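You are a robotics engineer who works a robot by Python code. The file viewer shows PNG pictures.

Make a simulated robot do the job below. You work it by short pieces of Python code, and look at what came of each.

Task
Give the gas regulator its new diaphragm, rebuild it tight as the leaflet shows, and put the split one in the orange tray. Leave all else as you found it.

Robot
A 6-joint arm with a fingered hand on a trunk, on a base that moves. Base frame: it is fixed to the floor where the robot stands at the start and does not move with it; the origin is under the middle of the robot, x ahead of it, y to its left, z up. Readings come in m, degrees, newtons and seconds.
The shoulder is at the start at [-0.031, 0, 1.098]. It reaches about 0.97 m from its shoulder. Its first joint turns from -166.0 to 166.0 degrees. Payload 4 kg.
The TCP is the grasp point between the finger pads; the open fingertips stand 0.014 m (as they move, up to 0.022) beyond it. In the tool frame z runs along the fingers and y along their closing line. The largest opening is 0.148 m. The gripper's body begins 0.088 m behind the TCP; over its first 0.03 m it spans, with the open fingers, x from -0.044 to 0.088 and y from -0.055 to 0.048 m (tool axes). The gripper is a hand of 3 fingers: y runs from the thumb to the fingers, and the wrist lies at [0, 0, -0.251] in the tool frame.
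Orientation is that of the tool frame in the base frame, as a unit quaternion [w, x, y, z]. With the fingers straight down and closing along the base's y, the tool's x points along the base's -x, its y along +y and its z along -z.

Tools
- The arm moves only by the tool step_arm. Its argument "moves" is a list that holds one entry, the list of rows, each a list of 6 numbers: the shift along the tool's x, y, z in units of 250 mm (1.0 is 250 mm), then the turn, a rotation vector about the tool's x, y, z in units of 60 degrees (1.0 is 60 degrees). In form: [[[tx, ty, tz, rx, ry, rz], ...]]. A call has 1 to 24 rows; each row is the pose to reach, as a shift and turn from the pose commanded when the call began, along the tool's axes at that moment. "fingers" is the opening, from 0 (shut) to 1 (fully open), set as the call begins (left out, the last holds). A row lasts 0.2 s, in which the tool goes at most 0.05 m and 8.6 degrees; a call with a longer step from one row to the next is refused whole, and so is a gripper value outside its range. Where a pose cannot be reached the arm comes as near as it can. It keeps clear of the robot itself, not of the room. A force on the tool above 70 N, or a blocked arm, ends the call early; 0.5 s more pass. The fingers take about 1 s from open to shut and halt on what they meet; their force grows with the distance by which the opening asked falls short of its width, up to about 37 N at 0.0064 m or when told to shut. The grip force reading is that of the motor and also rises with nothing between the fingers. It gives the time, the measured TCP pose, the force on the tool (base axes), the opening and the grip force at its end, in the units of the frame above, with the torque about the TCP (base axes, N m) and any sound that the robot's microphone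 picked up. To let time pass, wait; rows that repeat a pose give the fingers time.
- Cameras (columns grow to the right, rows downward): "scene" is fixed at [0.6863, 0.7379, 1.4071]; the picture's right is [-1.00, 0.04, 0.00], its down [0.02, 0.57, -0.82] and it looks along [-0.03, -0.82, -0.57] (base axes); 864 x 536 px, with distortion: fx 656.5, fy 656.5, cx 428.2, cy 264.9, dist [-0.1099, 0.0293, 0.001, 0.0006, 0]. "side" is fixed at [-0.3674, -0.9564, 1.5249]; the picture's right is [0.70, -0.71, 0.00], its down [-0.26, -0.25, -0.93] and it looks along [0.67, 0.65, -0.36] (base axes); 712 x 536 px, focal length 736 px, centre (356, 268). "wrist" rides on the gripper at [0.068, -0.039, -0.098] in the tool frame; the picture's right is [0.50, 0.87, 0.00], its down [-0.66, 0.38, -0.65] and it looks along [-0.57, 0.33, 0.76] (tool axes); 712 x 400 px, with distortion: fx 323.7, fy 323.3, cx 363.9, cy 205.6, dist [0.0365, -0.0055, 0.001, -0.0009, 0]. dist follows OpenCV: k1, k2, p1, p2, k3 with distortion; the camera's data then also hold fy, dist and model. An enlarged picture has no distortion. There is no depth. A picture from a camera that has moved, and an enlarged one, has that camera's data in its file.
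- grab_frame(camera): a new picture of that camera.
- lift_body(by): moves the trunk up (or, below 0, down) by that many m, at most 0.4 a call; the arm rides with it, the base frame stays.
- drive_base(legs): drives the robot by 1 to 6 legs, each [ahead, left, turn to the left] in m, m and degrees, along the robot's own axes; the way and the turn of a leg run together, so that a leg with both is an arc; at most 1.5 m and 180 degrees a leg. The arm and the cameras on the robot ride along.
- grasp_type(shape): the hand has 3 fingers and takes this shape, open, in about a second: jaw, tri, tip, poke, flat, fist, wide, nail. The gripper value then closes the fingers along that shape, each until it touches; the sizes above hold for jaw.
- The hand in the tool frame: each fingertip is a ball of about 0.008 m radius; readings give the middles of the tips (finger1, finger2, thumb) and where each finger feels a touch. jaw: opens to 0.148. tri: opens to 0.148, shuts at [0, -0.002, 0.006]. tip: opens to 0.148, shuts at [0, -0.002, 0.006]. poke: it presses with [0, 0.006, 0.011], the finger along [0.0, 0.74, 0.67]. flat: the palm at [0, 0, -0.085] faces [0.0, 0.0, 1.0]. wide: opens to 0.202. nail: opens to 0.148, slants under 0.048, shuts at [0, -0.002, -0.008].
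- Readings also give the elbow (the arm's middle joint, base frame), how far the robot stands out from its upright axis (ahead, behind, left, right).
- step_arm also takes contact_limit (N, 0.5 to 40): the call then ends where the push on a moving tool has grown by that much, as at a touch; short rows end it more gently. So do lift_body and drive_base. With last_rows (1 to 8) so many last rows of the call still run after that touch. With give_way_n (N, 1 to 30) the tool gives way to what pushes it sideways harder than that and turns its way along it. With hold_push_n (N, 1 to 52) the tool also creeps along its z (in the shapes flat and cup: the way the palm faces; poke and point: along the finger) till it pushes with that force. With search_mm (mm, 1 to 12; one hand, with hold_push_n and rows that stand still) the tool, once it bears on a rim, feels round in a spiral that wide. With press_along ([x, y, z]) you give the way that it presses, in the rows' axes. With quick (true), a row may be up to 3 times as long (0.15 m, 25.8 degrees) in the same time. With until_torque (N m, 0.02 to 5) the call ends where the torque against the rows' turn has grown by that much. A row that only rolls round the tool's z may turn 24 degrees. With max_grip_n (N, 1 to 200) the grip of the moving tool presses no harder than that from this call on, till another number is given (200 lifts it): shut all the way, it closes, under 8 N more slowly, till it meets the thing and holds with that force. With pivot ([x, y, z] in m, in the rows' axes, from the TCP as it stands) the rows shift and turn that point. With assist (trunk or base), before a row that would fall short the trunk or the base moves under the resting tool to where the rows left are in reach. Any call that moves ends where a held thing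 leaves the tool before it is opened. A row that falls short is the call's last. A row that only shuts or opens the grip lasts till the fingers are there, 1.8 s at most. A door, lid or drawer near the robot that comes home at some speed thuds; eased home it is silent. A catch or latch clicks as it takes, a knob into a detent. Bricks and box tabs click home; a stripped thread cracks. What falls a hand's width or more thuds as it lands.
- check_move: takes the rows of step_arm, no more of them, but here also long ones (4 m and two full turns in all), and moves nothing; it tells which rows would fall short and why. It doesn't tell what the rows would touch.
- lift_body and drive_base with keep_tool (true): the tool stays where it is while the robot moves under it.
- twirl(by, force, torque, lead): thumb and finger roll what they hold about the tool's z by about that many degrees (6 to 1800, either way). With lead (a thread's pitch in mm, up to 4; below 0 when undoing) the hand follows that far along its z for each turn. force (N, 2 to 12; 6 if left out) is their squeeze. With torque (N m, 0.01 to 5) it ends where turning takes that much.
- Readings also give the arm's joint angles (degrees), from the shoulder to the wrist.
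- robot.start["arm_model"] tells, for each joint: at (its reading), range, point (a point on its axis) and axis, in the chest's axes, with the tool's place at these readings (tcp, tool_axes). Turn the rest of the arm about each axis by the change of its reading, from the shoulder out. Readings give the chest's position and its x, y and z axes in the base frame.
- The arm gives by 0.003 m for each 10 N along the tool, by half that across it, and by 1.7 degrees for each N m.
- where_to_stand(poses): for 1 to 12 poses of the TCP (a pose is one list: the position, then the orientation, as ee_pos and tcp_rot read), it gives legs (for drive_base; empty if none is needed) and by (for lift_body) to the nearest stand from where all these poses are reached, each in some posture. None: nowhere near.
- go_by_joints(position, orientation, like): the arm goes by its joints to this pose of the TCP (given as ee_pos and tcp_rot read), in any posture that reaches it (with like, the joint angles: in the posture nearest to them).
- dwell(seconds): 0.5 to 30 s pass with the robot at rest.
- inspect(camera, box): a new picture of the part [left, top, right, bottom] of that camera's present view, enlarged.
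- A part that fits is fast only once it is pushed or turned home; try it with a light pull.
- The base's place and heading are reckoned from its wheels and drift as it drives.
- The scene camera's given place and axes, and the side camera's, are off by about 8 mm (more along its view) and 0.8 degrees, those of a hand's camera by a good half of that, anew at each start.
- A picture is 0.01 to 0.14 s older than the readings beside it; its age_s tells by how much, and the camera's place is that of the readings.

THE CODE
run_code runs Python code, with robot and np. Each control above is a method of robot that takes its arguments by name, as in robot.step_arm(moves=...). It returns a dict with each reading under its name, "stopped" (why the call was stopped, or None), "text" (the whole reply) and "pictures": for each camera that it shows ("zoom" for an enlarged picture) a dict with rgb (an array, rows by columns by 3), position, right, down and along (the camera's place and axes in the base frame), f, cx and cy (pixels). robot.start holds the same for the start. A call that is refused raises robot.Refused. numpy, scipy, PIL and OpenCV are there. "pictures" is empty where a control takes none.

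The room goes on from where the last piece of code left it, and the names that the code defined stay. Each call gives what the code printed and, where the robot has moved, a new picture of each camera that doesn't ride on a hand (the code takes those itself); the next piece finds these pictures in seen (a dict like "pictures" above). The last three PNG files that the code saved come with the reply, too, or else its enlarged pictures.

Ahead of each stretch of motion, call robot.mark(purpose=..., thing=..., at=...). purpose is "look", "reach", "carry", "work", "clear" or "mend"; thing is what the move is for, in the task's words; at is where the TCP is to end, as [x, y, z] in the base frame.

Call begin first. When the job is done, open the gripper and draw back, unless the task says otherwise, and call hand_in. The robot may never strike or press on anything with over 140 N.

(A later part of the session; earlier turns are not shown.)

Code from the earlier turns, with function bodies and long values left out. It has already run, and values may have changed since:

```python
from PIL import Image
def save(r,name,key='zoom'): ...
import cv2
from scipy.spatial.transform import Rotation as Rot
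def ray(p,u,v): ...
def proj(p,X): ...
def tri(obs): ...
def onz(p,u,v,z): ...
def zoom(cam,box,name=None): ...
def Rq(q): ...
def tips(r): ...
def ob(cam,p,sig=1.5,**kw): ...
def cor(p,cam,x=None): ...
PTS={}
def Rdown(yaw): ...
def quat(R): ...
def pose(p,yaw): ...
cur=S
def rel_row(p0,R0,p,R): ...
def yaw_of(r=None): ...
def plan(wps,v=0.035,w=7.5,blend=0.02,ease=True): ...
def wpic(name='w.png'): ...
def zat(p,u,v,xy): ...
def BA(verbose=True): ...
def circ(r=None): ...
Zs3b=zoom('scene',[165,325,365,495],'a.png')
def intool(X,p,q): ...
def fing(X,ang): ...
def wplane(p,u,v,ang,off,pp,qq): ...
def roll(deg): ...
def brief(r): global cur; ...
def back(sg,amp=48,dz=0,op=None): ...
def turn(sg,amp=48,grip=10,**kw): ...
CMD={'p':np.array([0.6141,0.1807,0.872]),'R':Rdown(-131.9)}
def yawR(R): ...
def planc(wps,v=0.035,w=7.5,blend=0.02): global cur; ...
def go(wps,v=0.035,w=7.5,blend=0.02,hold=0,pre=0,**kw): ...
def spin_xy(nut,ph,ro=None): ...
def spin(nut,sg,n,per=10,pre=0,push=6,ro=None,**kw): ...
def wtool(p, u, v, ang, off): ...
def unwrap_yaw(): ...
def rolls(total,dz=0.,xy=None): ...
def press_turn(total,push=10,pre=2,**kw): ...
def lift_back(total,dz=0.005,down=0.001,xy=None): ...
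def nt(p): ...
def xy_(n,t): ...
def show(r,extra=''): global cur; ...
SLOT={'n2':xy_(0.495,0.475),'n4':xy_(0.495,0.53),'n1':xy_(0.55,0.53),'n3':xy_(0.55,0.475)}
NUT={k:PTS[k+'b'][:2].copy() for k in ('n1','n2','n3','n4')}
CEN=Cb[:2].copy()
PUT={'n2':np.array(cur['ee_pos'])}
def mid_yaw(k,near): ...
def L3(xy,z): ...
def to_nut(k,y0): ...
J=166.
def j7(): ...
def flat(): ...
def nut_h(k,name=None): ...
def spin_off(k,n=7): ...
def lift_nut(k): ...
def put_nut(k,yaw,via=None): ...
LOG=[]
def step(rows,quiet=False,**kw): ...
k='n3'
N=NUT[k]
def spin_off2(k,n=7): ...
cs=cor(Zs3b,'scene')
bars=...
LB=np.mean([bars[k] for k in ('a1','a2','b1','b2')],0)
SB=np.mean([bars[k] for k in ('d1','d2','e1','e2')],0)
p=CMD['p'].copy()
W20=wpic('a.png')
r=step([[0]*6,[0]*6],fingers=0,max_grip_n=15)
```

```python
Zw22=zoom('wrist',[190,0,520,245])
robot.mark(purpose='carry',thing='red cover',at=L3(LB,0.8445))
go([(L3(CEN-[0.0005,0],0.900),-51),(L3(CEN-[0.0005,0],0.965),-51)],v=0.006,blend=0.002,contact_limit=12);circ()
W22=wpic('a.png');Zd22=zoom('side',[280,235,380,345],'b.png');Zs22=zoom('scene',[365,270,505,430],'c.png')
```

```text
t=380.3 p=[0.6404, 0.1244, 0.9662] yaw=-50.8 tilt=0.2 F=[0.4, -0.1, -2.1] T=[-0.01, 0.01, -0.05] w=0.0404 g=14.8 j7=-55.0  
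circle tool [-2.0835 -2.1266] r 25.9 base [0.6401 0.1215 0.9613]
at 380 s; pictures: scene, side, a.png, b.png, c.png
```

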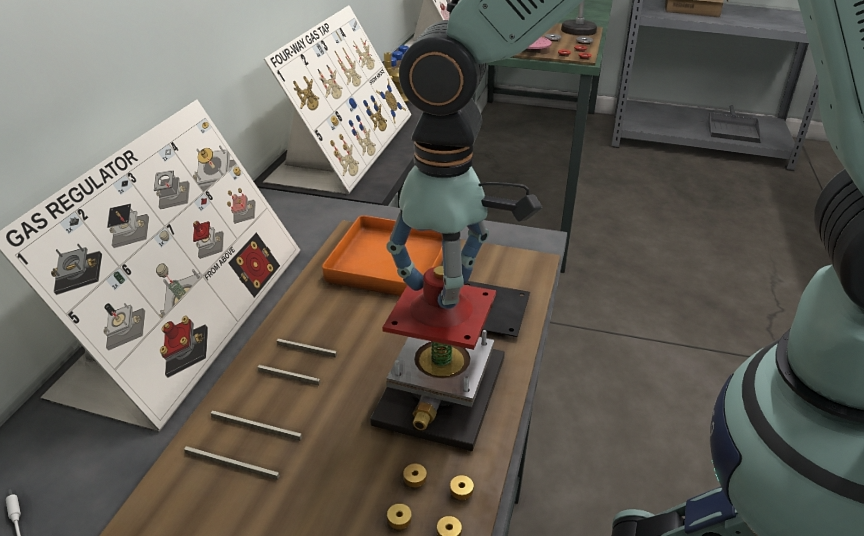

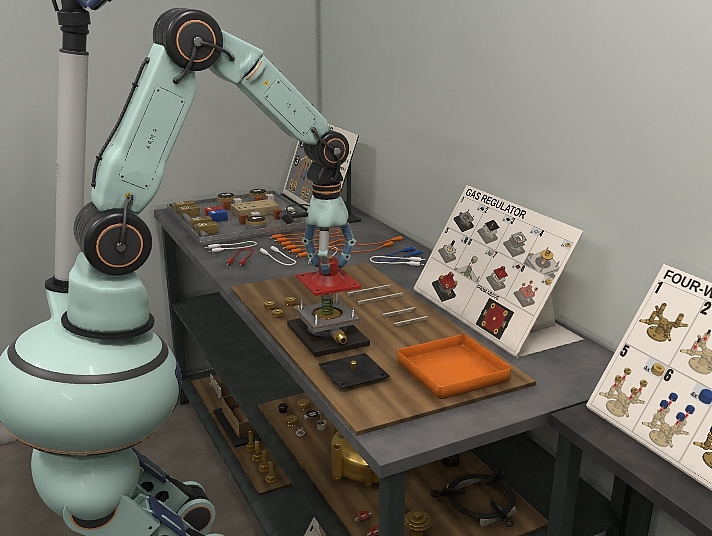

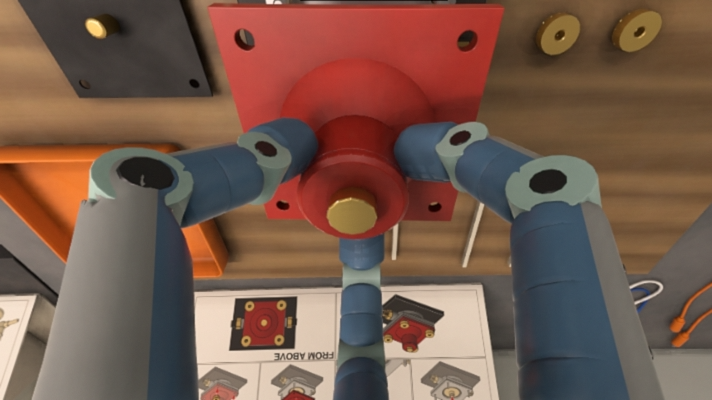

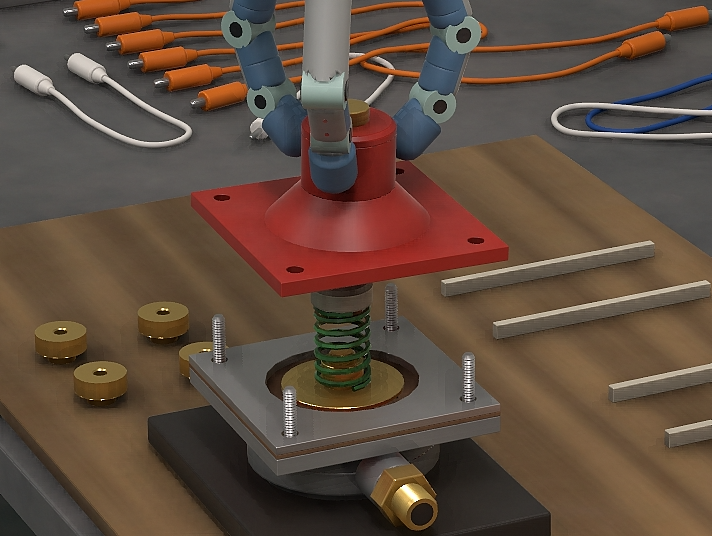

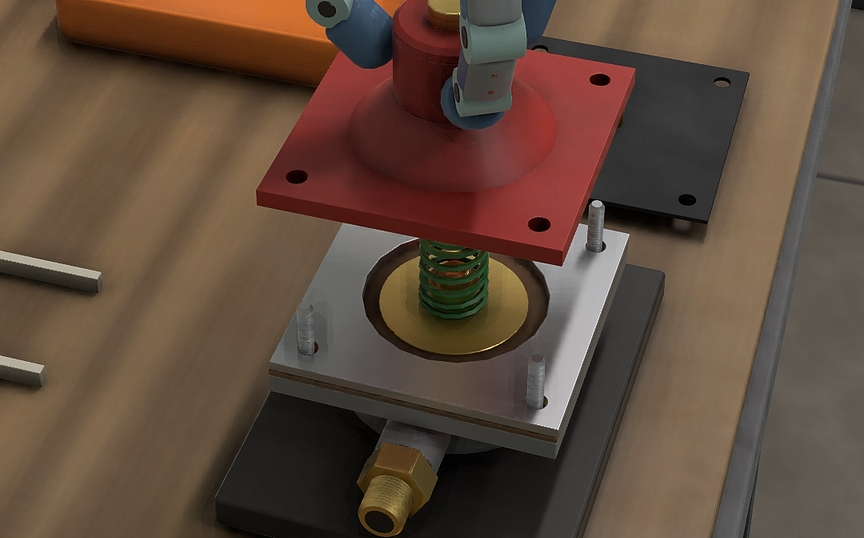

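```python
Zw23=zoom('wrist',[190,0,520,245])
A=LB[:2]+[0.0003,0.003]
go([(L3(A,0.96),-50),(L3(A,0.858),-50)],v=0.035,blend=0.03)
go((L3(A,0.838),None),v=0.004,contact_limit=4)
PUT['cover']=np.array(cur['ee_pos']);circ()
Zd23=zoom('side',[290,270,365,335],'b.png');Zs23=zoom('scene',[380,300,500,410],'c.png');wpic('a.png');
```

```text
t=383.0 p=[0.882, 0.2068, 0.8547] yaw=-50.4 tilt=0.2 F=[0.5, 0.1, -2.3] T=[0.02, 0.01, 0.0] w=0.0403 g=14.8 j7=-41.7  
t=384.8 p=[0.8817, 0.2076, 0.8442] yaw=-50.4 tilt=0.1 F=[0.3, 0.6, -1.3] T=[-0.01, 0.01, 0.0] w=0.0401 g=15.0 j7=-41.6 stopped in row 6: the force on the tool changed by as much as was asked; the commanded pose now lies on the ro 
circle tool [-2.5255 -2.3684] r 25.7 base [0.8815 0.2042 0.8392]
at 385 s; pictures: scene, side, b.png, c.png, a.png
```

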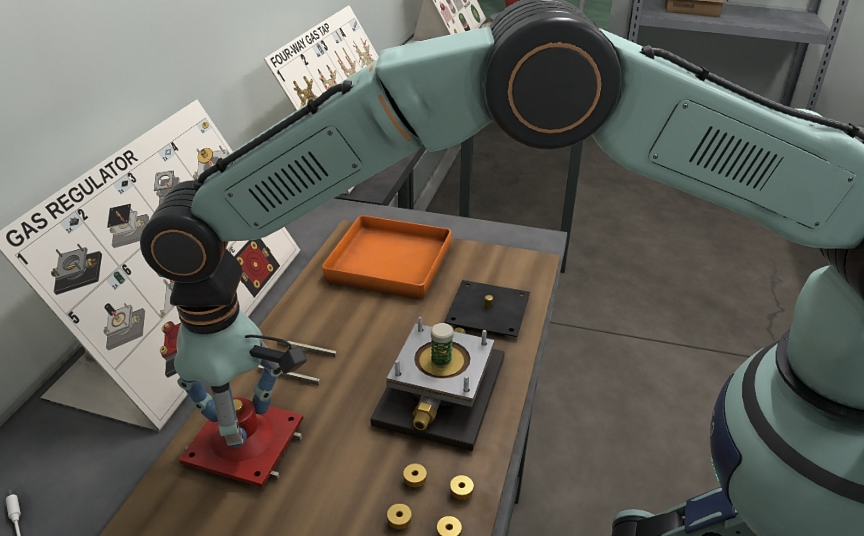

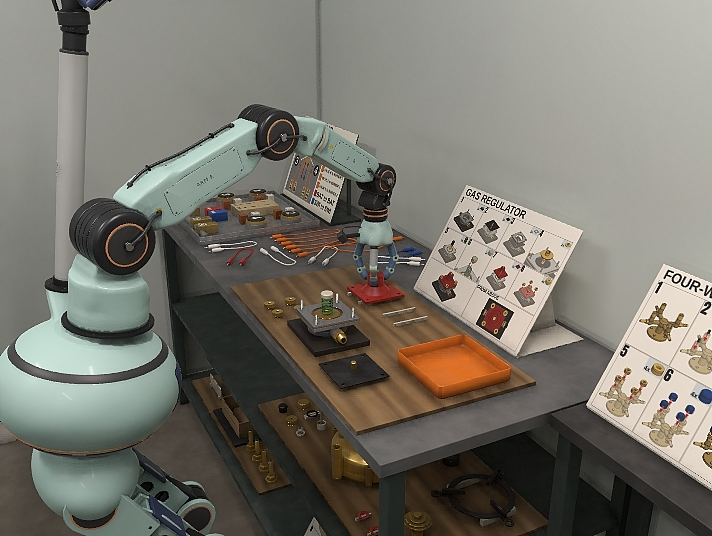

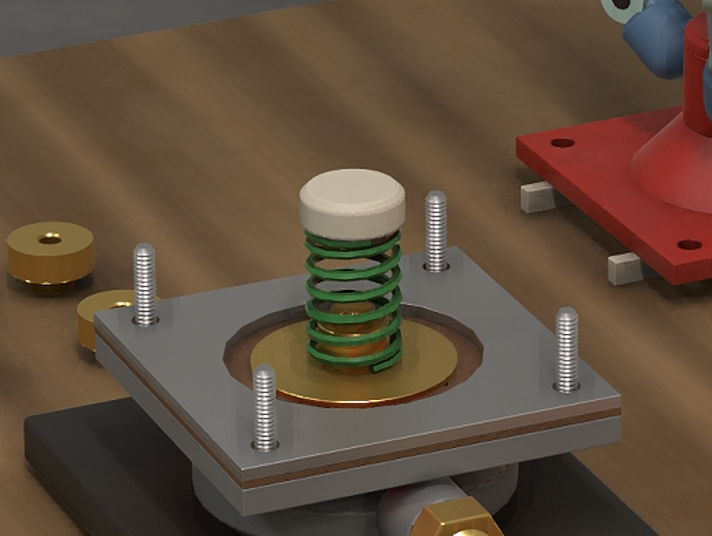

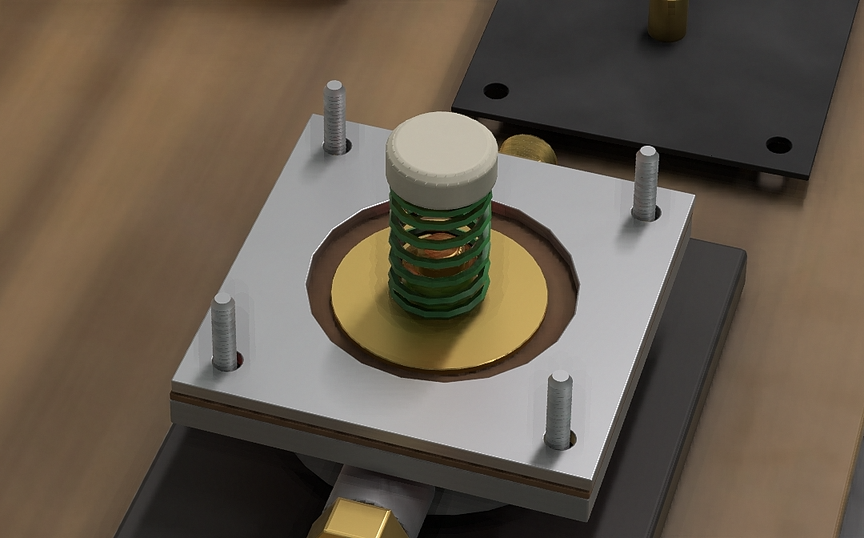

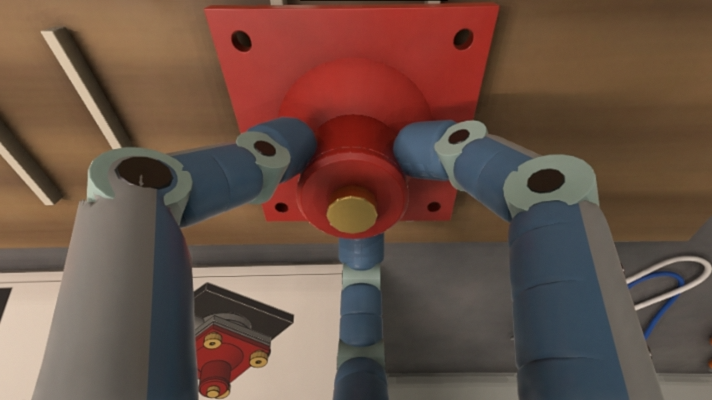

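```python
cs=cor(Zs23,'scene');cd=cor(Zd23,'side')
def dia(p,u1,u2,X): return abs(u2-u1)/p['f']*np.dot(np.array(X)-p['position'],p['along'])
cap,e=tri([(cs,442,147),(cd,353,188)]);print('cap top',cap,e,'dia',dia(cs,386,498,cap),dia(cd,300,406,cap))
for k,a,b in (('n1',(224,298),(436,194)),('n2',(560,376),(144,247)),('n3',(648,151),(264,368)),('n4',(334,85),(567,311))): print(k,tri([(cs,*a),(cd,*b)]),NUT[k])
o,d=ray(cd,353,250);dh=d[:2]/np.linalg.norm(d[:2])
print('cap lower edge',zat(cd,353,239,cap[:2]-dh*0.0135),'upper edge',zat(cd,353,213,cap[:2]-dh*0.0135))
print('spring dia',dia(cd,306,402,cap),'foot',zat(cd,353,374,CEN-dh*0.012))
dc,e=tri([(cs,440,294),(cd,354,359)]);print('disc',dc,e,dia(cd,251,457,dc),dia(cs,332,548,dc))
hc,e=tri([(cs,442,289),(cd,354,353)]);print('ring hole',hc,e,dia(cd,223,484,hc),dia(cs,307,579,hc))
RC=[tri([(cs,*a),(cd,*b)]) for a,b in (((172,381),(456,246)),((593,479),(94,313)),((694,195),(242,470)),((313,115),(621,398)))]
for X,e in RC: print(X,e,nt(X))
print('sleeve dia',dia(cd,318,388,dc),'top',zat(cd,353,318,CEN))
Image.fromarray(Zd23['rgb'][160:420,230:490]).resize((1040,1040),Image.LANCZOS).save('a.png')
```

```text
cap top [0.6398 0.1261 0.895 ] [0.0002, 0.0002] dia 0.027678944055256498 0.02797240949886228
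n1 (array([0.6944, 0.1505, 0.8695]), [0.0, 0.0]) [0.6946 0.15  ]
n2 (array([0.6147, 0.181 , 0.8693]), [0.0001, 0.0001]) [0.6143 0.1807]
n3 (array([0.5841, 0.101 , 0.8694]), [0.0001, 0.0001]) [0.584  0.1011]
n4 (array([0.6642, 0.0705, 0.8693]), [0.0002, 0.0002]) [0.6643 0.0706]
cap lower edge (np.float64(0.886309363534715), np.float64(2.2264434142895413e-05)) upper edge (np.float64(0.893725899657533), np.float64(0.00011341629121480201))
spring dia 0.02533350294236584 foot (np.float64(0.8469547908990814), np.float64(0.0003810046793440923))
disc [0.6396 0.1263 0.8455] [0.0001, 0.0001] 0.05496342251158357 0.05530258797195649
ring hole [0.6393 0.1262 0.8473] [0.0003, 0.0003] 0.06959771047906999 0.06956145110287326
[0.7079 0.1566 0.8479] [0.0, 0.0] [0.6149 0.384 ]
[0.6075 0.1942 0.848 ] [0.0, 0.0] [0.5077 0.3859]
[0.5699 0.0943 0.8476] [0.0002, 0.0002] [0.5056 0.2793]
[0.6696 0.0561 0.8471] [0.0, 0.0] [0.6124 0.2765]
sleeve dia 0.01867689114471286 top (np.float64(0.8577911701730595), np.float64(0.00018344660786250082))
at 385 s; pictures: a.png
```

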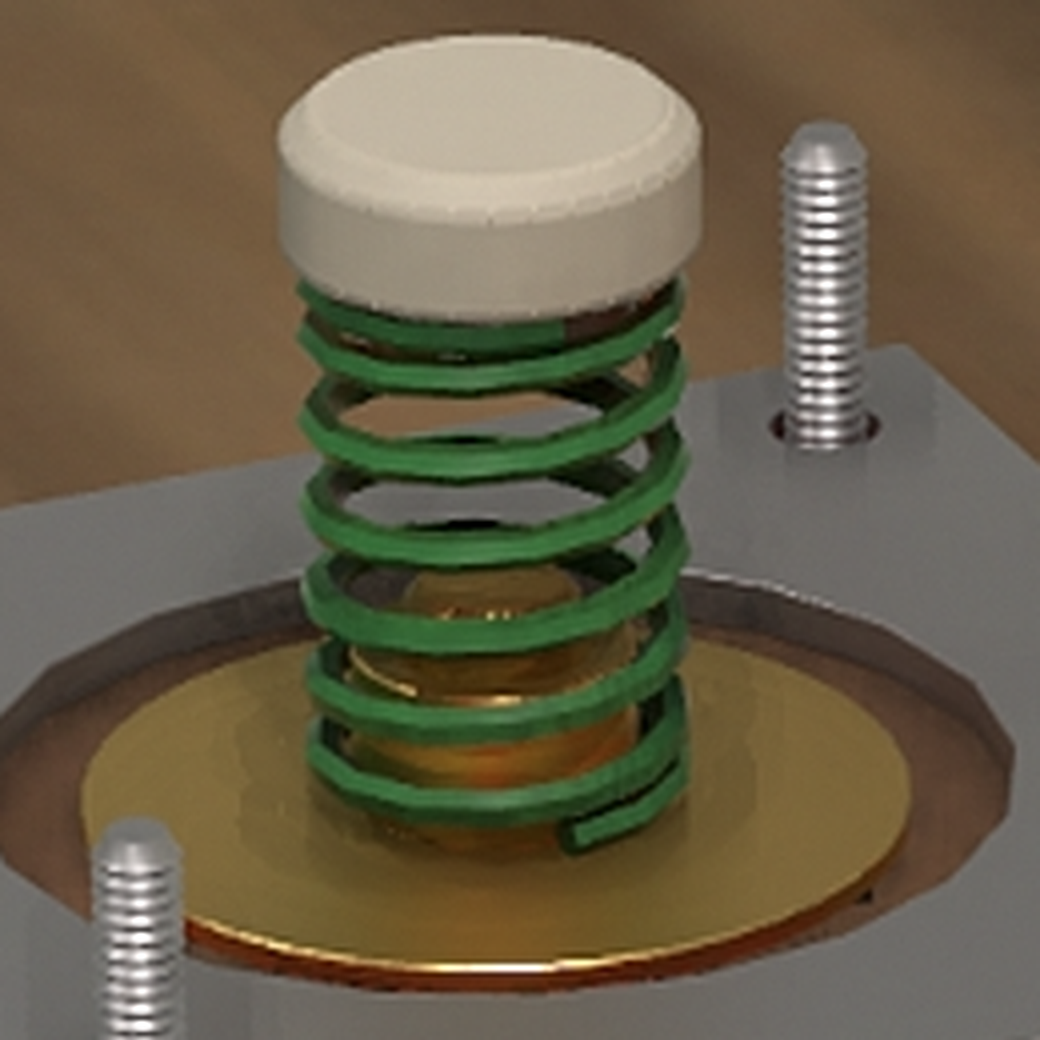

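```python
CEN=np.array([0.6394,0.1259]);NUT={'n1':np.array([0.6945,0.1503]),'n2':np.array([0.6145,0.1808]),'n3':np.array([0.5841,0.1010]),'n4':np.array([0.6643,0.0706])}
SLOT.update(cap=xy_(0.615,0.465),spring=xy_(0.60,0.60),disc=xy_(0.645,0.525))
p=CMD['p'].copy()
robot.mark(purpose='clear',thing='red cover',at=L3(p,0.88))
go([(L3(p,0.88),None)],pre=1,v=0.02,fingers=0.056/0.148,quiet=True)
robot.mark(purpose='reach',thing='spring cap',at=L3(CEN,0.8975))
T=cap[:2]
go([(L3(p,0.905),-51),(L3(p[:2]+0.2*(T-p[:2]),0.94),-51),(L3(T,0.94),-51),(L3(T,0.917),-51)],v=0.035,blend=0.015,fingers=0.042/0.148)
go([(L3(T,0.8975),-51)],v=0.01,hold=1)
Zw24=zoom('wrist',[190,0,520,245],'a.png')
r=step([[0]*6,[0]*6],fingers=0,max_grip_n=5);circ();print(r.get('touch'))
Zw25=zoom('wrist',[190,0,520,245],'b.png');zoom('side',[290,260,365,325],'c.png');
```

```text
t=389.2 p=[0.6416, 0.1273, 0.9201] yaw=-50.8 tilt=0.5 F=[0.3, 0.3, 0.0] T=[-0.01, 0.0, 0.01] w=0.041 g=0.0 j7=-53.5  
t=390.5 p=[0.64, 0.1226, 0.8956] yaw=-50.9 tilt=0.5 F=[0.0, -0.4, 0.5] T=[0.0, -0.03, 0.0] w=0.041 g=0.0 j7=-54.9  
t=391.9 p=[0.6401, 0.1226, 0.8957] yaw=-50.9 tilt=0.5 F=[-0.05, -0.04, 0.24] T=[0.01, -0.01, -0.01] w=0.025 g=3.3 j7=-54.9  
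circle tool [-0.1602  0.4407] r 19.7 base [0.6405 0.1228 0.8902]
[[0.0109, 0.007, 0.0056], [-0.0128, 0.007, 0.0046], [-0.0009, -0.0122, 0.0053]]
at 392 s; pictures: scene, side, a.png, b.png, c.png
```

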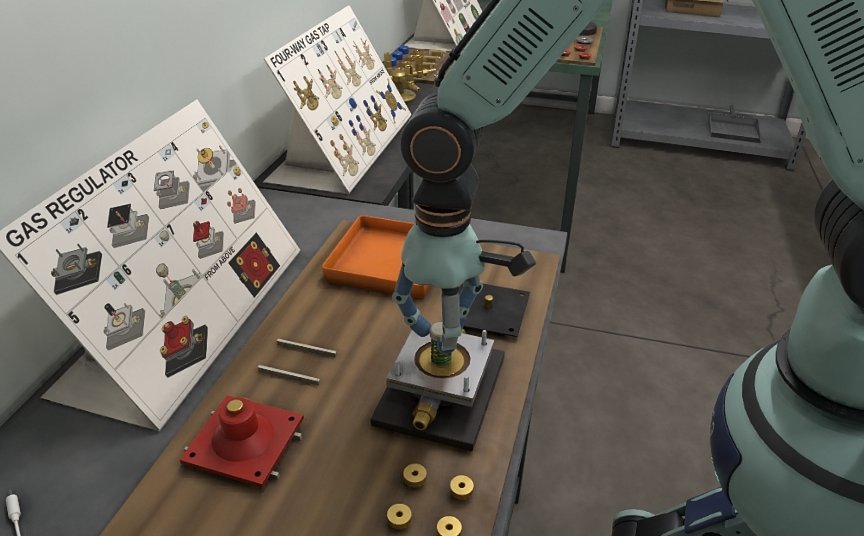

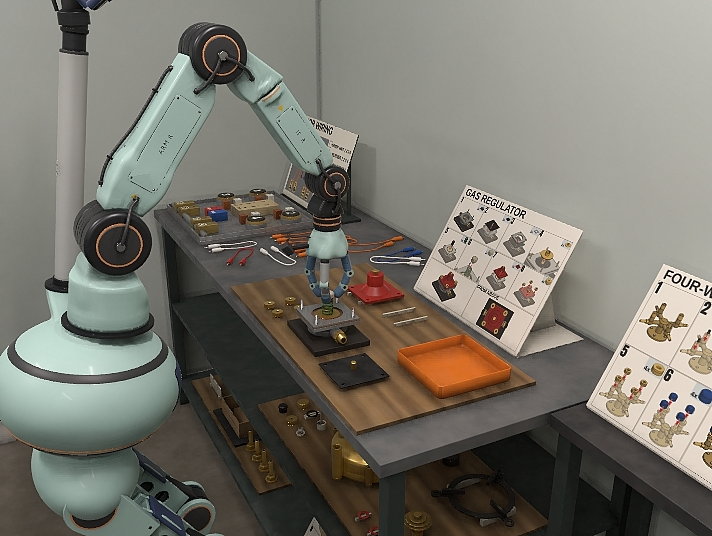

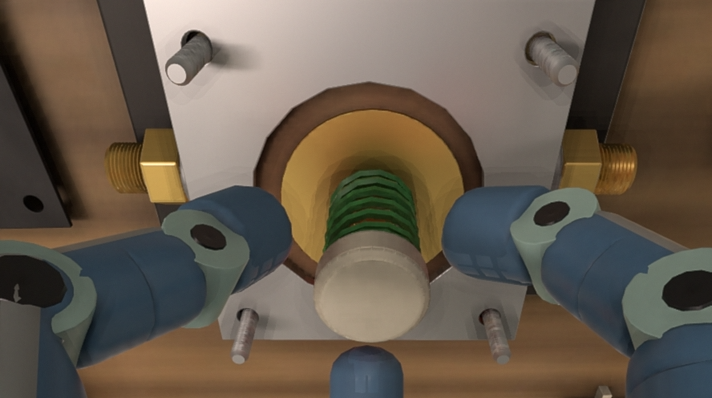

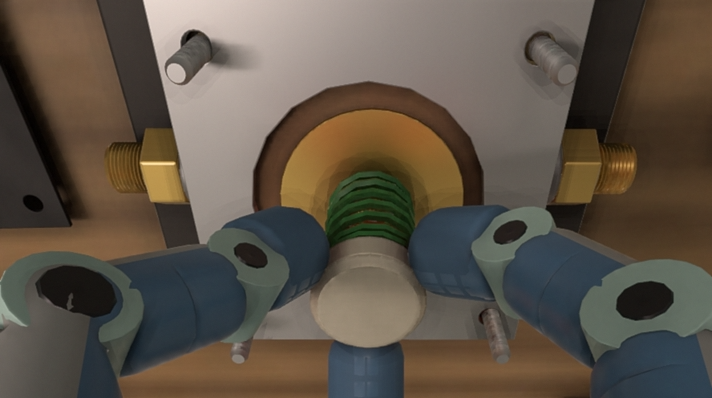

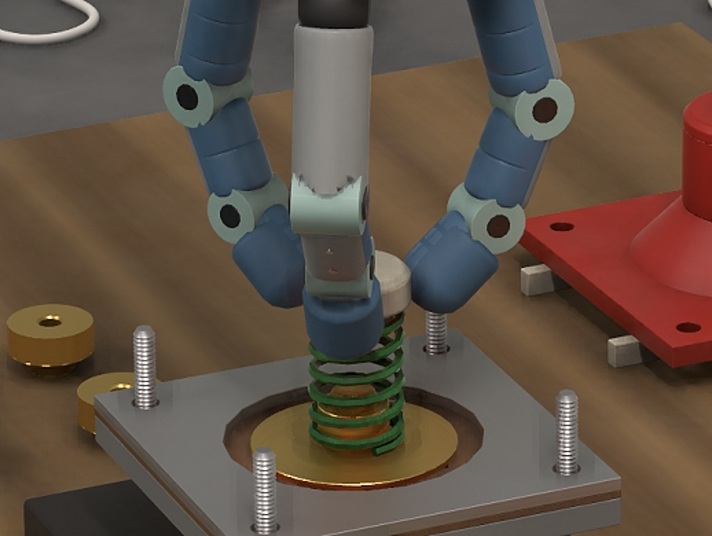

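```python
import re,json
def commanded():
    j=cur['joint angles'][6];c=-np.sign(j) if abs(j)>50 else 0
    angs=[c*120-120,c*120,c*120+120] if c else [-120,0,120]
    out=[]
    for a in angs:
        t=robot.check_move(moves=[[[0,0,0,0,0,a/60]]])['text']
        out.append(np.mean(json.loads(re.search(r'base frame\): (\[\[.*\]\])',t).group(1)),0))
    return np.mean(out,0)+[0,0,np.mean(np.array(cur['fingertips'])[:,2])]
c0=commanded();print(c0,CMD['p'],cur['ee_pos'])
print(proj(cor(Zw24,'wrist'),[L3(NUT[k],0.8694) for k in ('n1','n2','n3','n4')]),'seen (502,358),(567,74),(175,72),(238,357)')
print(proj(cor(W20,'wrist'),[L3(NUT[k],0.8694) for k in ('n1','n2','n3','n4')]),'seen (439,226),(476,55),(234,54),(277,226)')
BIAS=np.zeros(3);RAWC={'p':c0.copy()};LOG2=[]
def step(rows,quiet=False,**kw):
    """send rows; CMD is the commanded pose plus a slowly learnt bias"""
    global cur,BIAS
    r=robot.step_arm(moves=[rows],**kw);cur=r
    A=np.array([[0]*6]+list(rows),float);m=np.array(r['ee_pos'],float);F=np.array(r.get('mean force',r['wrist_force']),float)
    mc=m-(F-[0,0,LOAD[0]])*[0.00015,0.00015,0.0003]*(np.linalg.norm(F-[0,0,LOAD[0]])>1.8)
    L=A[-1]
    if r['stopped']:
        mm=re.search(r'row (\d+)',r['stopped']);i=int(mm.group(1)) if mm else len(rows)
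        cand=[A[j]+(A[j+1]-A[j])*s for j in range(max(0,i-4),min(i,len(rows))) for s in np.linspace(0,1,21)]
        rv=np.degrees(Rot.from_matrix(CMD['R'].T@Rq(r['tcp_rot'])).as_rotvec())
        L=min(cand,key=lambda a:(np.linalg.norm(CMD['p']+CMD['R']@a[:3]*0.25-mc)/0.001)**2+(((a[5]*60-rv[2]+180)%360-180)/0.5)**2)
    d=CMD['R']@L[:3]*0.25;CMD['p']=CMD['p']+d;CMD['R']=CMD['R']@Rot.from_rotvec(np.radians(L[3:]*60)).as_matrix()
    if kw.get('hold_push_n'): CMD['p'][2]=mc[2]
    if kw.get('search_mm') or kw.get('give_way_n'): CMD['p']=mc.copy()
    e=mc-CMD['p'];LOG2.append((r['time'],d,e.copy(),CMD['p'].copy()))
    if np.abs(A[:,:3]).max()>0 or np.abs(A[:,3:]).max()>0: CMD['p']=CMD['p']+0.2*e
    dr=Rot.from_matrix(Rq(r['tcp_rot'])@CMD['R'].T).as_rotvec()
    if np.linalg.norm(F)<3 and np.linalg.norm(r['torque'])<0.1: CMD['R']=Rot.from_rotvec(0.25*dr).as_matrix()@CMD['R']
    if not quiet: show(r,f'err={np.round(e*1000,1)}')
    return r
LOAD=[0.]
CMD['p']=c0.copy()
A=SLOT['cap'];p=CMD['p'].copy()
robot.mark(purpose='carry',thing='spring cap',at=L3(A,0.805))
go([(L3(p[:2]+[0,0.0005],0.918),-51)],v=0.006)
zoom('side',[290,260,365,325],'a.png')
go([(L3(p,0.93),-51),(L3(A,0.925),-51),(L3(A,0.82),-51)],v=0.035,blend=0.015)
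go((L3(A,0.80),None),v=0.003,contact_limit=2);print(cur.get('touch'))
zoom('scene',[320,400,420,500],'b.png');zoom('wrist',[190,0,520,245],'c.png');
```

```text
[0.6389 0.1239 0.8958] [0.64   0.1233 0.896 ] [0.6401, 0.1226, 0.8957]
[[498.4549 358.6055]
 [559.6314  74.2924]
 [171.7905  74.4238]
 [235.8448 359.4487]] seen (502,358),(567,74),(175,72),(238,357)
[[436.9894 223.6021]
 [473.1393  49.9335]
 [231.7195  49.8631]
 [275.9029 224.5659]] seen (439,226),(476,55),(234,54),(277,226)
t=393.3 p=[0.639, 0.1245, 0.918] yaw=-50.9 tilt=0.1 F=[0.2, -0.4, -0.4] T=[0.0, 0.0, 0.0] w=0.025 g=3.4 j7=-55.0  err=[0.1 0.1 0. ]
t=395.6 p=[0.7351, 0.2336, 0.8206] yaw=-50.9 tilt=0.3 F=[0.4, 0.8, -0.6] T=[0.04, -0.01, 0.01] w=0.0241 g=3.4 j7=-36.8  err=[0.1 0.7 0.6]
t=397.4 p=[0.7362, 0.2323, 0.8062] yaw=-50.9 tilt=0.1 F=[0.8, -0.2, 1.2] T=[-0.03, 0.02, -0.04] w=0.0242 g=3.9 j7=-37.0 stopped in row 7: the force on the tool changed by as much as was asked; the commanded pose now lies on the ro err=[ 1.2 -0.6  0. ]
[[0.0107, 0.0079, 0.0053], [-0.013, 0.0083, 0.006], [-0.0011, -0.0127, 0.0064]]
at 397 s; pictures: scene, side, a.png, b.png, c.png
```

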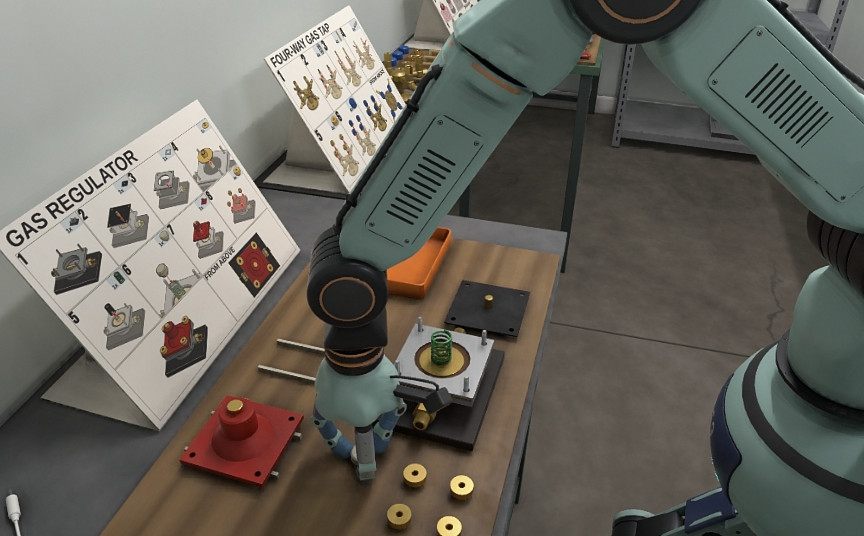

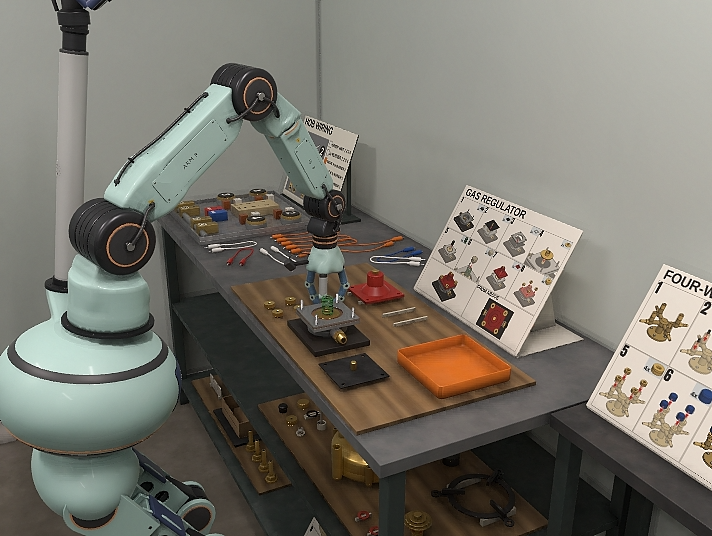

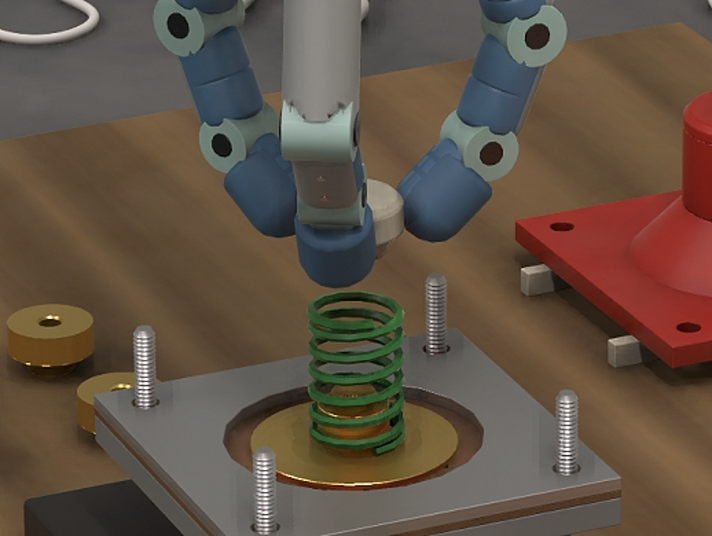

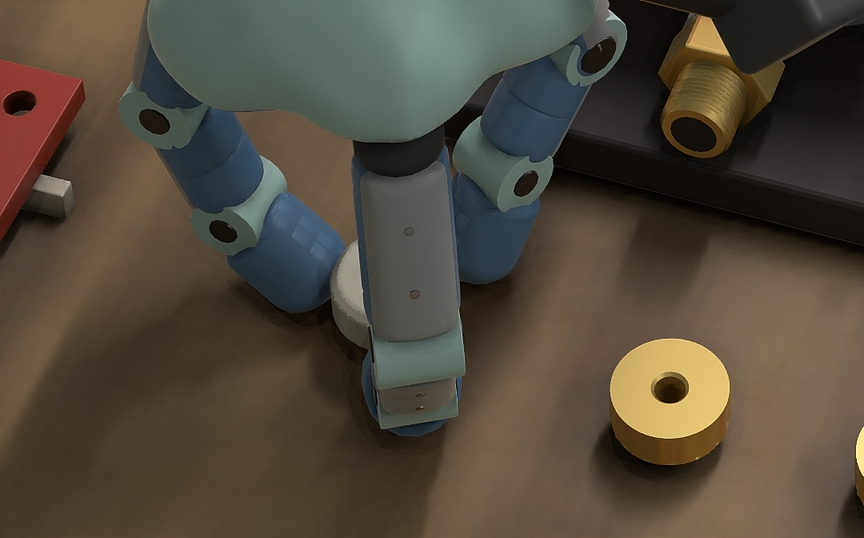

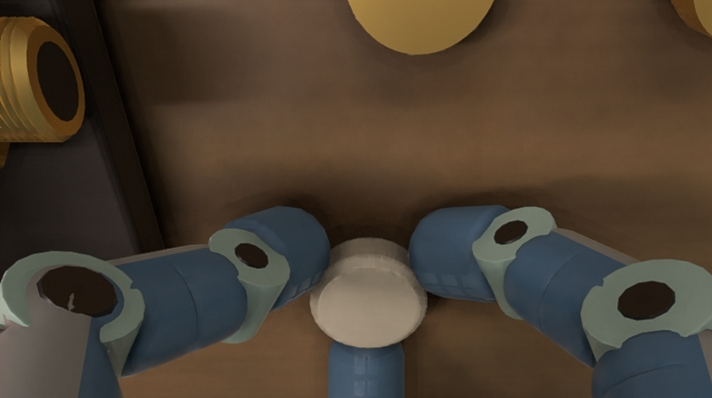

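```python
ob('wrist',Zw24,3,n1b=(502,358),n2b=(567,74),n3b=(175,72),n4b=(238,357));ob('wrist',W20,2,n1b=(439,226),n2b=(476,55),n3b=(234,54),n4b=(277,226))
PUT['cap']=np.array(cur['ee_pos'])
p=CMD['p'].copy()
robot.mark(purpose='clear',thing='spring cap',at=L3(p,0.83))
go([(L3(p,0.83),None)],pre=1,v=0.02,fingers=0.040/0.148,quiet=True)
robot.mark(purpose='reach',thing='spring',at=L3(CEN,0.882))
T=CEN+[0.0007,0]
go([(L3(p,0.89),-51),(L3(p[:2]+0.3*(T-p[:2]),0.925),-51),(L3(T,0.925),-51),(L3(T,0.905),-51)],v=0.035,blend=0.015)
go([(L3(T,0.882),-51)],v=0.01,hold=1)
r=step([[0]*6,[0]*6],fingers=0,max_grip_n=5);circ();print(r.get('touch'))
Zw26=zoom('wrist',[190,0,520,245],'a.png')
A=SLOT['spring'];p=CMD['p'].copy()
robot.mark(purpose='carry',thing='spring',at=L3(A,0.826))
go([(L3(p,0.922),-51)],v=0.008,contact_limit=4)
Zd27=zoom('side',[290,260,365,325],'b.png');Zw27=zoom('wrist',[190,0,520,245],'c.png');
```

```text
t=401.2 p=[0.6408, 0.1271, 0.9083] yaw=-50.8 tilt=0.5 F=[-0.5, -0.6, 0.2] T=[0.01, 0.01, 0.0] w=0.0391 g=0.1 j7=-53.8  err=[0.7 1.2 3.3]
t=402.4 p=[0.6395, 0.1236, 0.883] yaw=-50.8 tilt=0.5 F=[0.5, -0.3, 0.3] T=[0.0, 0.04, 0.0] w=0.0391 g=0.0 j7=-53.8  err=[-0.6 -2.3  1. ]
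t=403.6 p=[0.6393, 0.1238, 0.883] yaw=-50.8 tilt=0.5 F=[0.06, -0.05, 0.25] T=[-0.01, 0.0, 0.01] w=0.0221 g=5.0 j7=-53.8  err=[-0.7 -1.6  0.8]
circle tool [-0.6279  0.0061] r 19.0 base [0.6397 0.1233 0.877 ]
[[0.0113, 0.007, 0.006], [-0.012, 0.0069, 0.0057], [-0.001, -0.0123, 0.0064]]
t=405.7 p=[0.6395, 0.1262, 0.921] yaw=-50.9 tilt=0.3 F=[-0.1, 1.1, -0.9] T=[0.01, 0.04, -0.01] w=0.0222 g=5.2 j7=-54.6  err=[-0.5  0.8 -1. ]
at 406 s; pictures: scene, side, a.png, b.png, c.png
```

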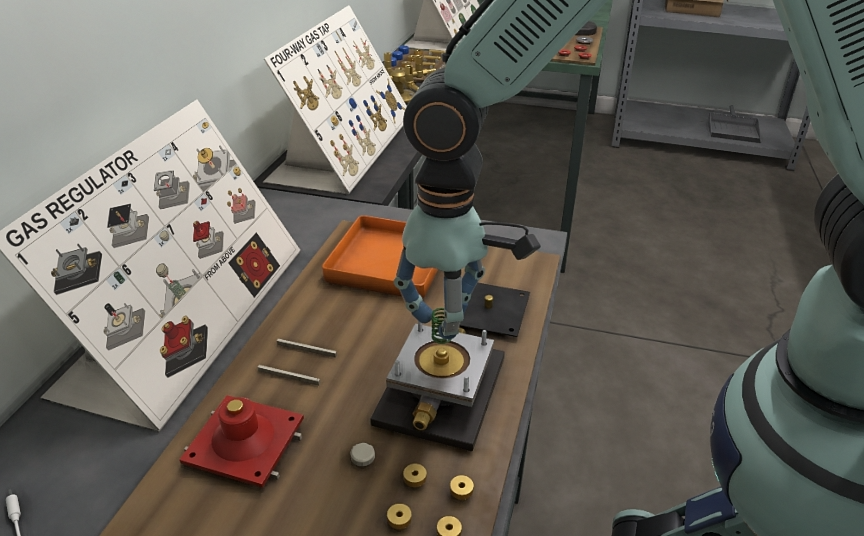

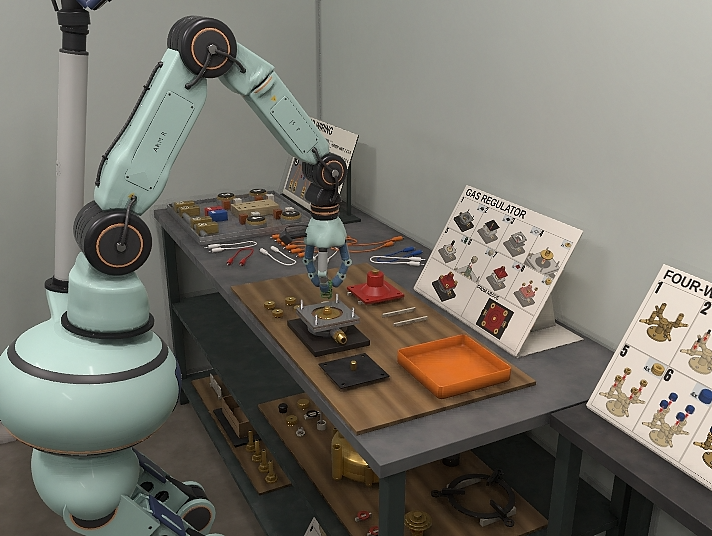

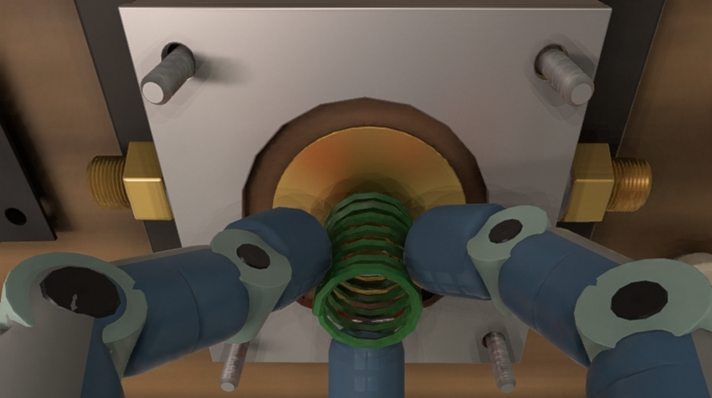

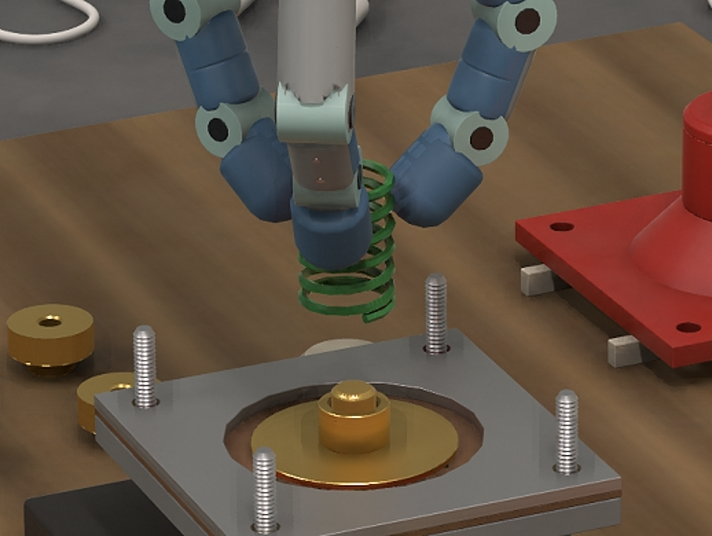

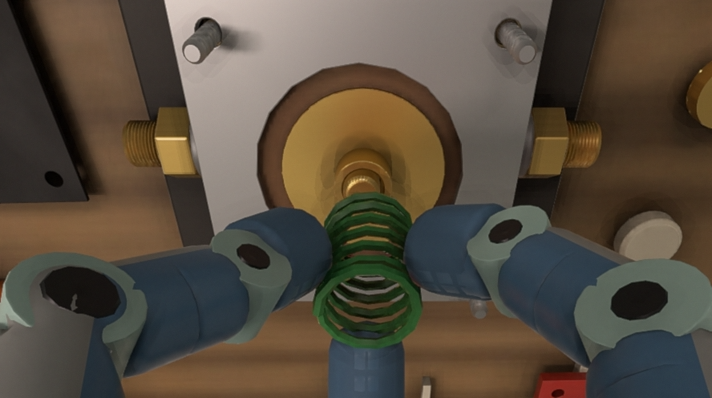

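```python
p=CMD['p'].copy()
go([(L3(p[:2]+0.1*(A-p[:2]),0.93),-51),(L3(A,0.915),-51),(L3(A,0.838),-51)],v=0.035,blend=0.02)
go((L3(A,0.820),None),v=0.003,contact_limit=1.8)
PUT['spring']=np.array(cur['ee_pos'])
zoom('wrist',[190,0,520,245],'a.png')
p=CMD['p'].copy()
robot.mark(purpose='clear',thing='spring',at=L3(p,0.86))
go([(L3(p,0.86),None)],pre=2,v=0.015,fingers=0.040/0.148)
Zw28=zoom('wrist',[190,0,520,245],'b.png');Zs28=zoom('scene',[400,325,490,395],'c.png')
```

```text
t=408.3 p=[0.7649, 0.3667, 0.838] yaw=-50.9 tilt=0.2 F=[0.2, 0.2, -0.6] T=[0.0, -0.01, -0.01] w=0.022 g=5.4 j7=-21.6  err=[-1.1  1.5 -0. ]
t=410.1 p=[0.7672, 0.3649, 0.8267] yaw=-50.9 tilt=0.3 F=[-0.9, -0.1, 0.8] T=[-0.01, 0.01, 0.01] w=0.0222 g=4.8 j7=-21.5 stopped in row 7: the force on the tool changed by as much as was asked; the commanded pose now lies on the ro err=[ 1.3 -0.4  0. ]
t=412.3 p=[0.7666, 0.3633, 0.8604] yaw=-50.9 tilt=0.3 F=[0.1, 0.2, 0.9] T=[-0.04, 0.0, 0.05] w=0.0398 g=0.0 j7=-22.0  err=[ 0.5 -1.9  0.4]
at 412 s; pictures: scene, side, a.png, b.png, c.png
```

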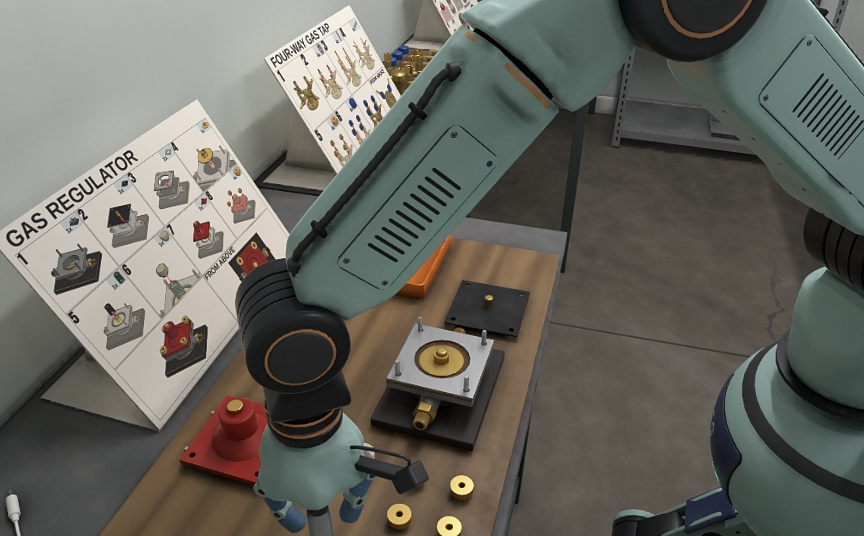

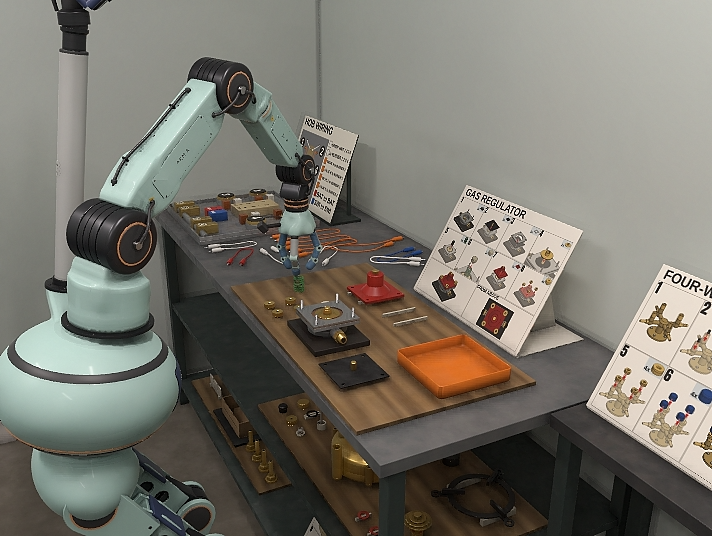

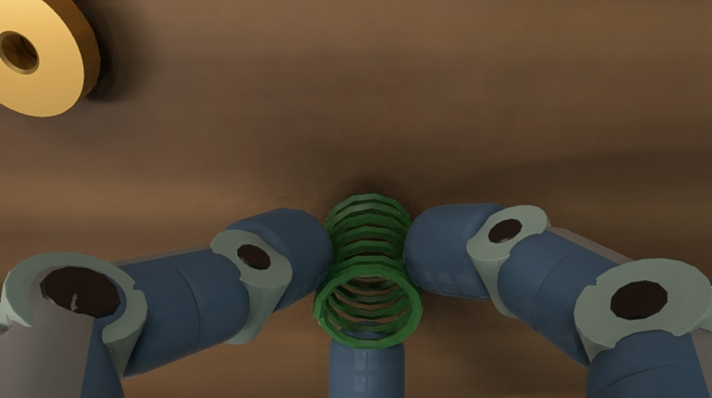

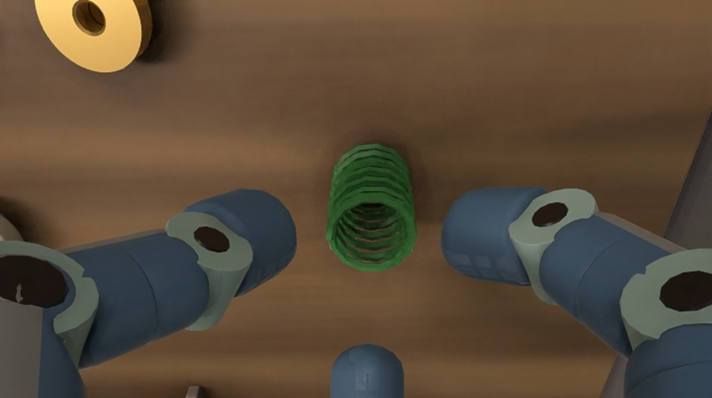

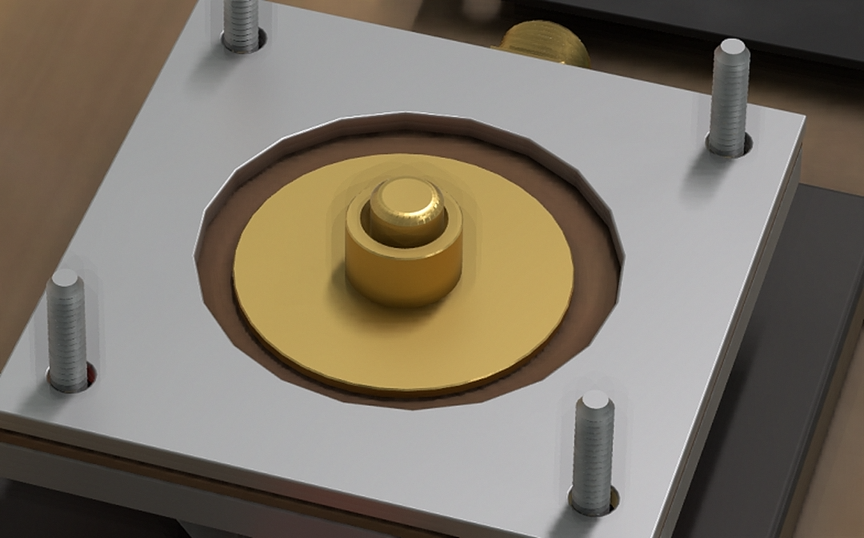

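```python
p=CMD['p'].copy();T=np.array([0.6397,0.1260])
robot.mark(purpose='reach',thing='brass disc',at=L3(T,0.861))
go([(L3(p[:2]+0.2*(T-p[:2]),0.905),-51),(L3(T,0.905),-51),(L3(T,0.874),-51)],v=0.035,blend=0.015,fingers=0.034/0.148)
go([(L3(T,0.858),-51)],v=0.004,contact_limit=2)
r=step([[0]*6,[0]*6],fingers=0,max_grip_n=8);circ();print(r.get('touch'))
Zw29=zoom('wrist',[190,0,520,245],'a.png')
A=SLOT['disc'];p=CMD['p'].copy()
robot.mark(purpose='carry',thing='brass disc',at=L3(A,0.807))
go([(L3(p,0.895),-51)],v=0.007,contact_limit=4)
Zd29=zoom('side',[290,270,365,335],'b.png');Zw30=zoom('wrist',[190,0,520,245],'c.png');
```

```text
t=414.8 p=[0.6387, 0.1265, 0.8723] yaw=-51.3 tilt=0.3 F=[0.7, -0.1, 0.3] T=[-0.02, -0.01, -0.01] w=0.0333 g=0.1 j7=-53.9  err=[-1.   0.5 -1.7]
t=416.4 p=[0.6386, 0.1248, 0.8626] yaw=-51.3 tilt=0.2 F=[0.2, 0.5, 1.7] T=[0.0, -0.04, 0.03] w=0.0352 g=0.0 j7=-54.0 stopped in row 5: the force on the tool changed by as much as was asked; the commanded pose now lies on the ro err=[-1.  -1.2 -0.1]
t=418.1 p=[0.6384, 0.1246, 0.8623] yaw=-51.3 tilt=0.3 F=[-0.11, -0.26, 1.83] T=[0.0, 0.07, 0.02] w=0.0148 g=7.7 j7=-54.0  err=[-1.  -1.1 -0.9]
circle tool [-1.013   2.0286] r 15.0 base [0.6406 0.1251 0.8566]
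[[0.0077, 0.0052, 0.0057], [-0.0102, 0.006, 0.0046], [-0.0013, -0.0085, 0.0067]]
t=419.9 p=[0.639, 0.1264, 0.8961] yaw=-51.3 tilt=0.2 F=[-0.2, 0.3, -1.1] T=[-0.02, -0.02, 0.03] w=0.0144 g=7.8 j7=-54.0  err=[-0.4  0.6  1.1]
at 420 s; pictures: scene, side, a.png, b.png, c.png
```

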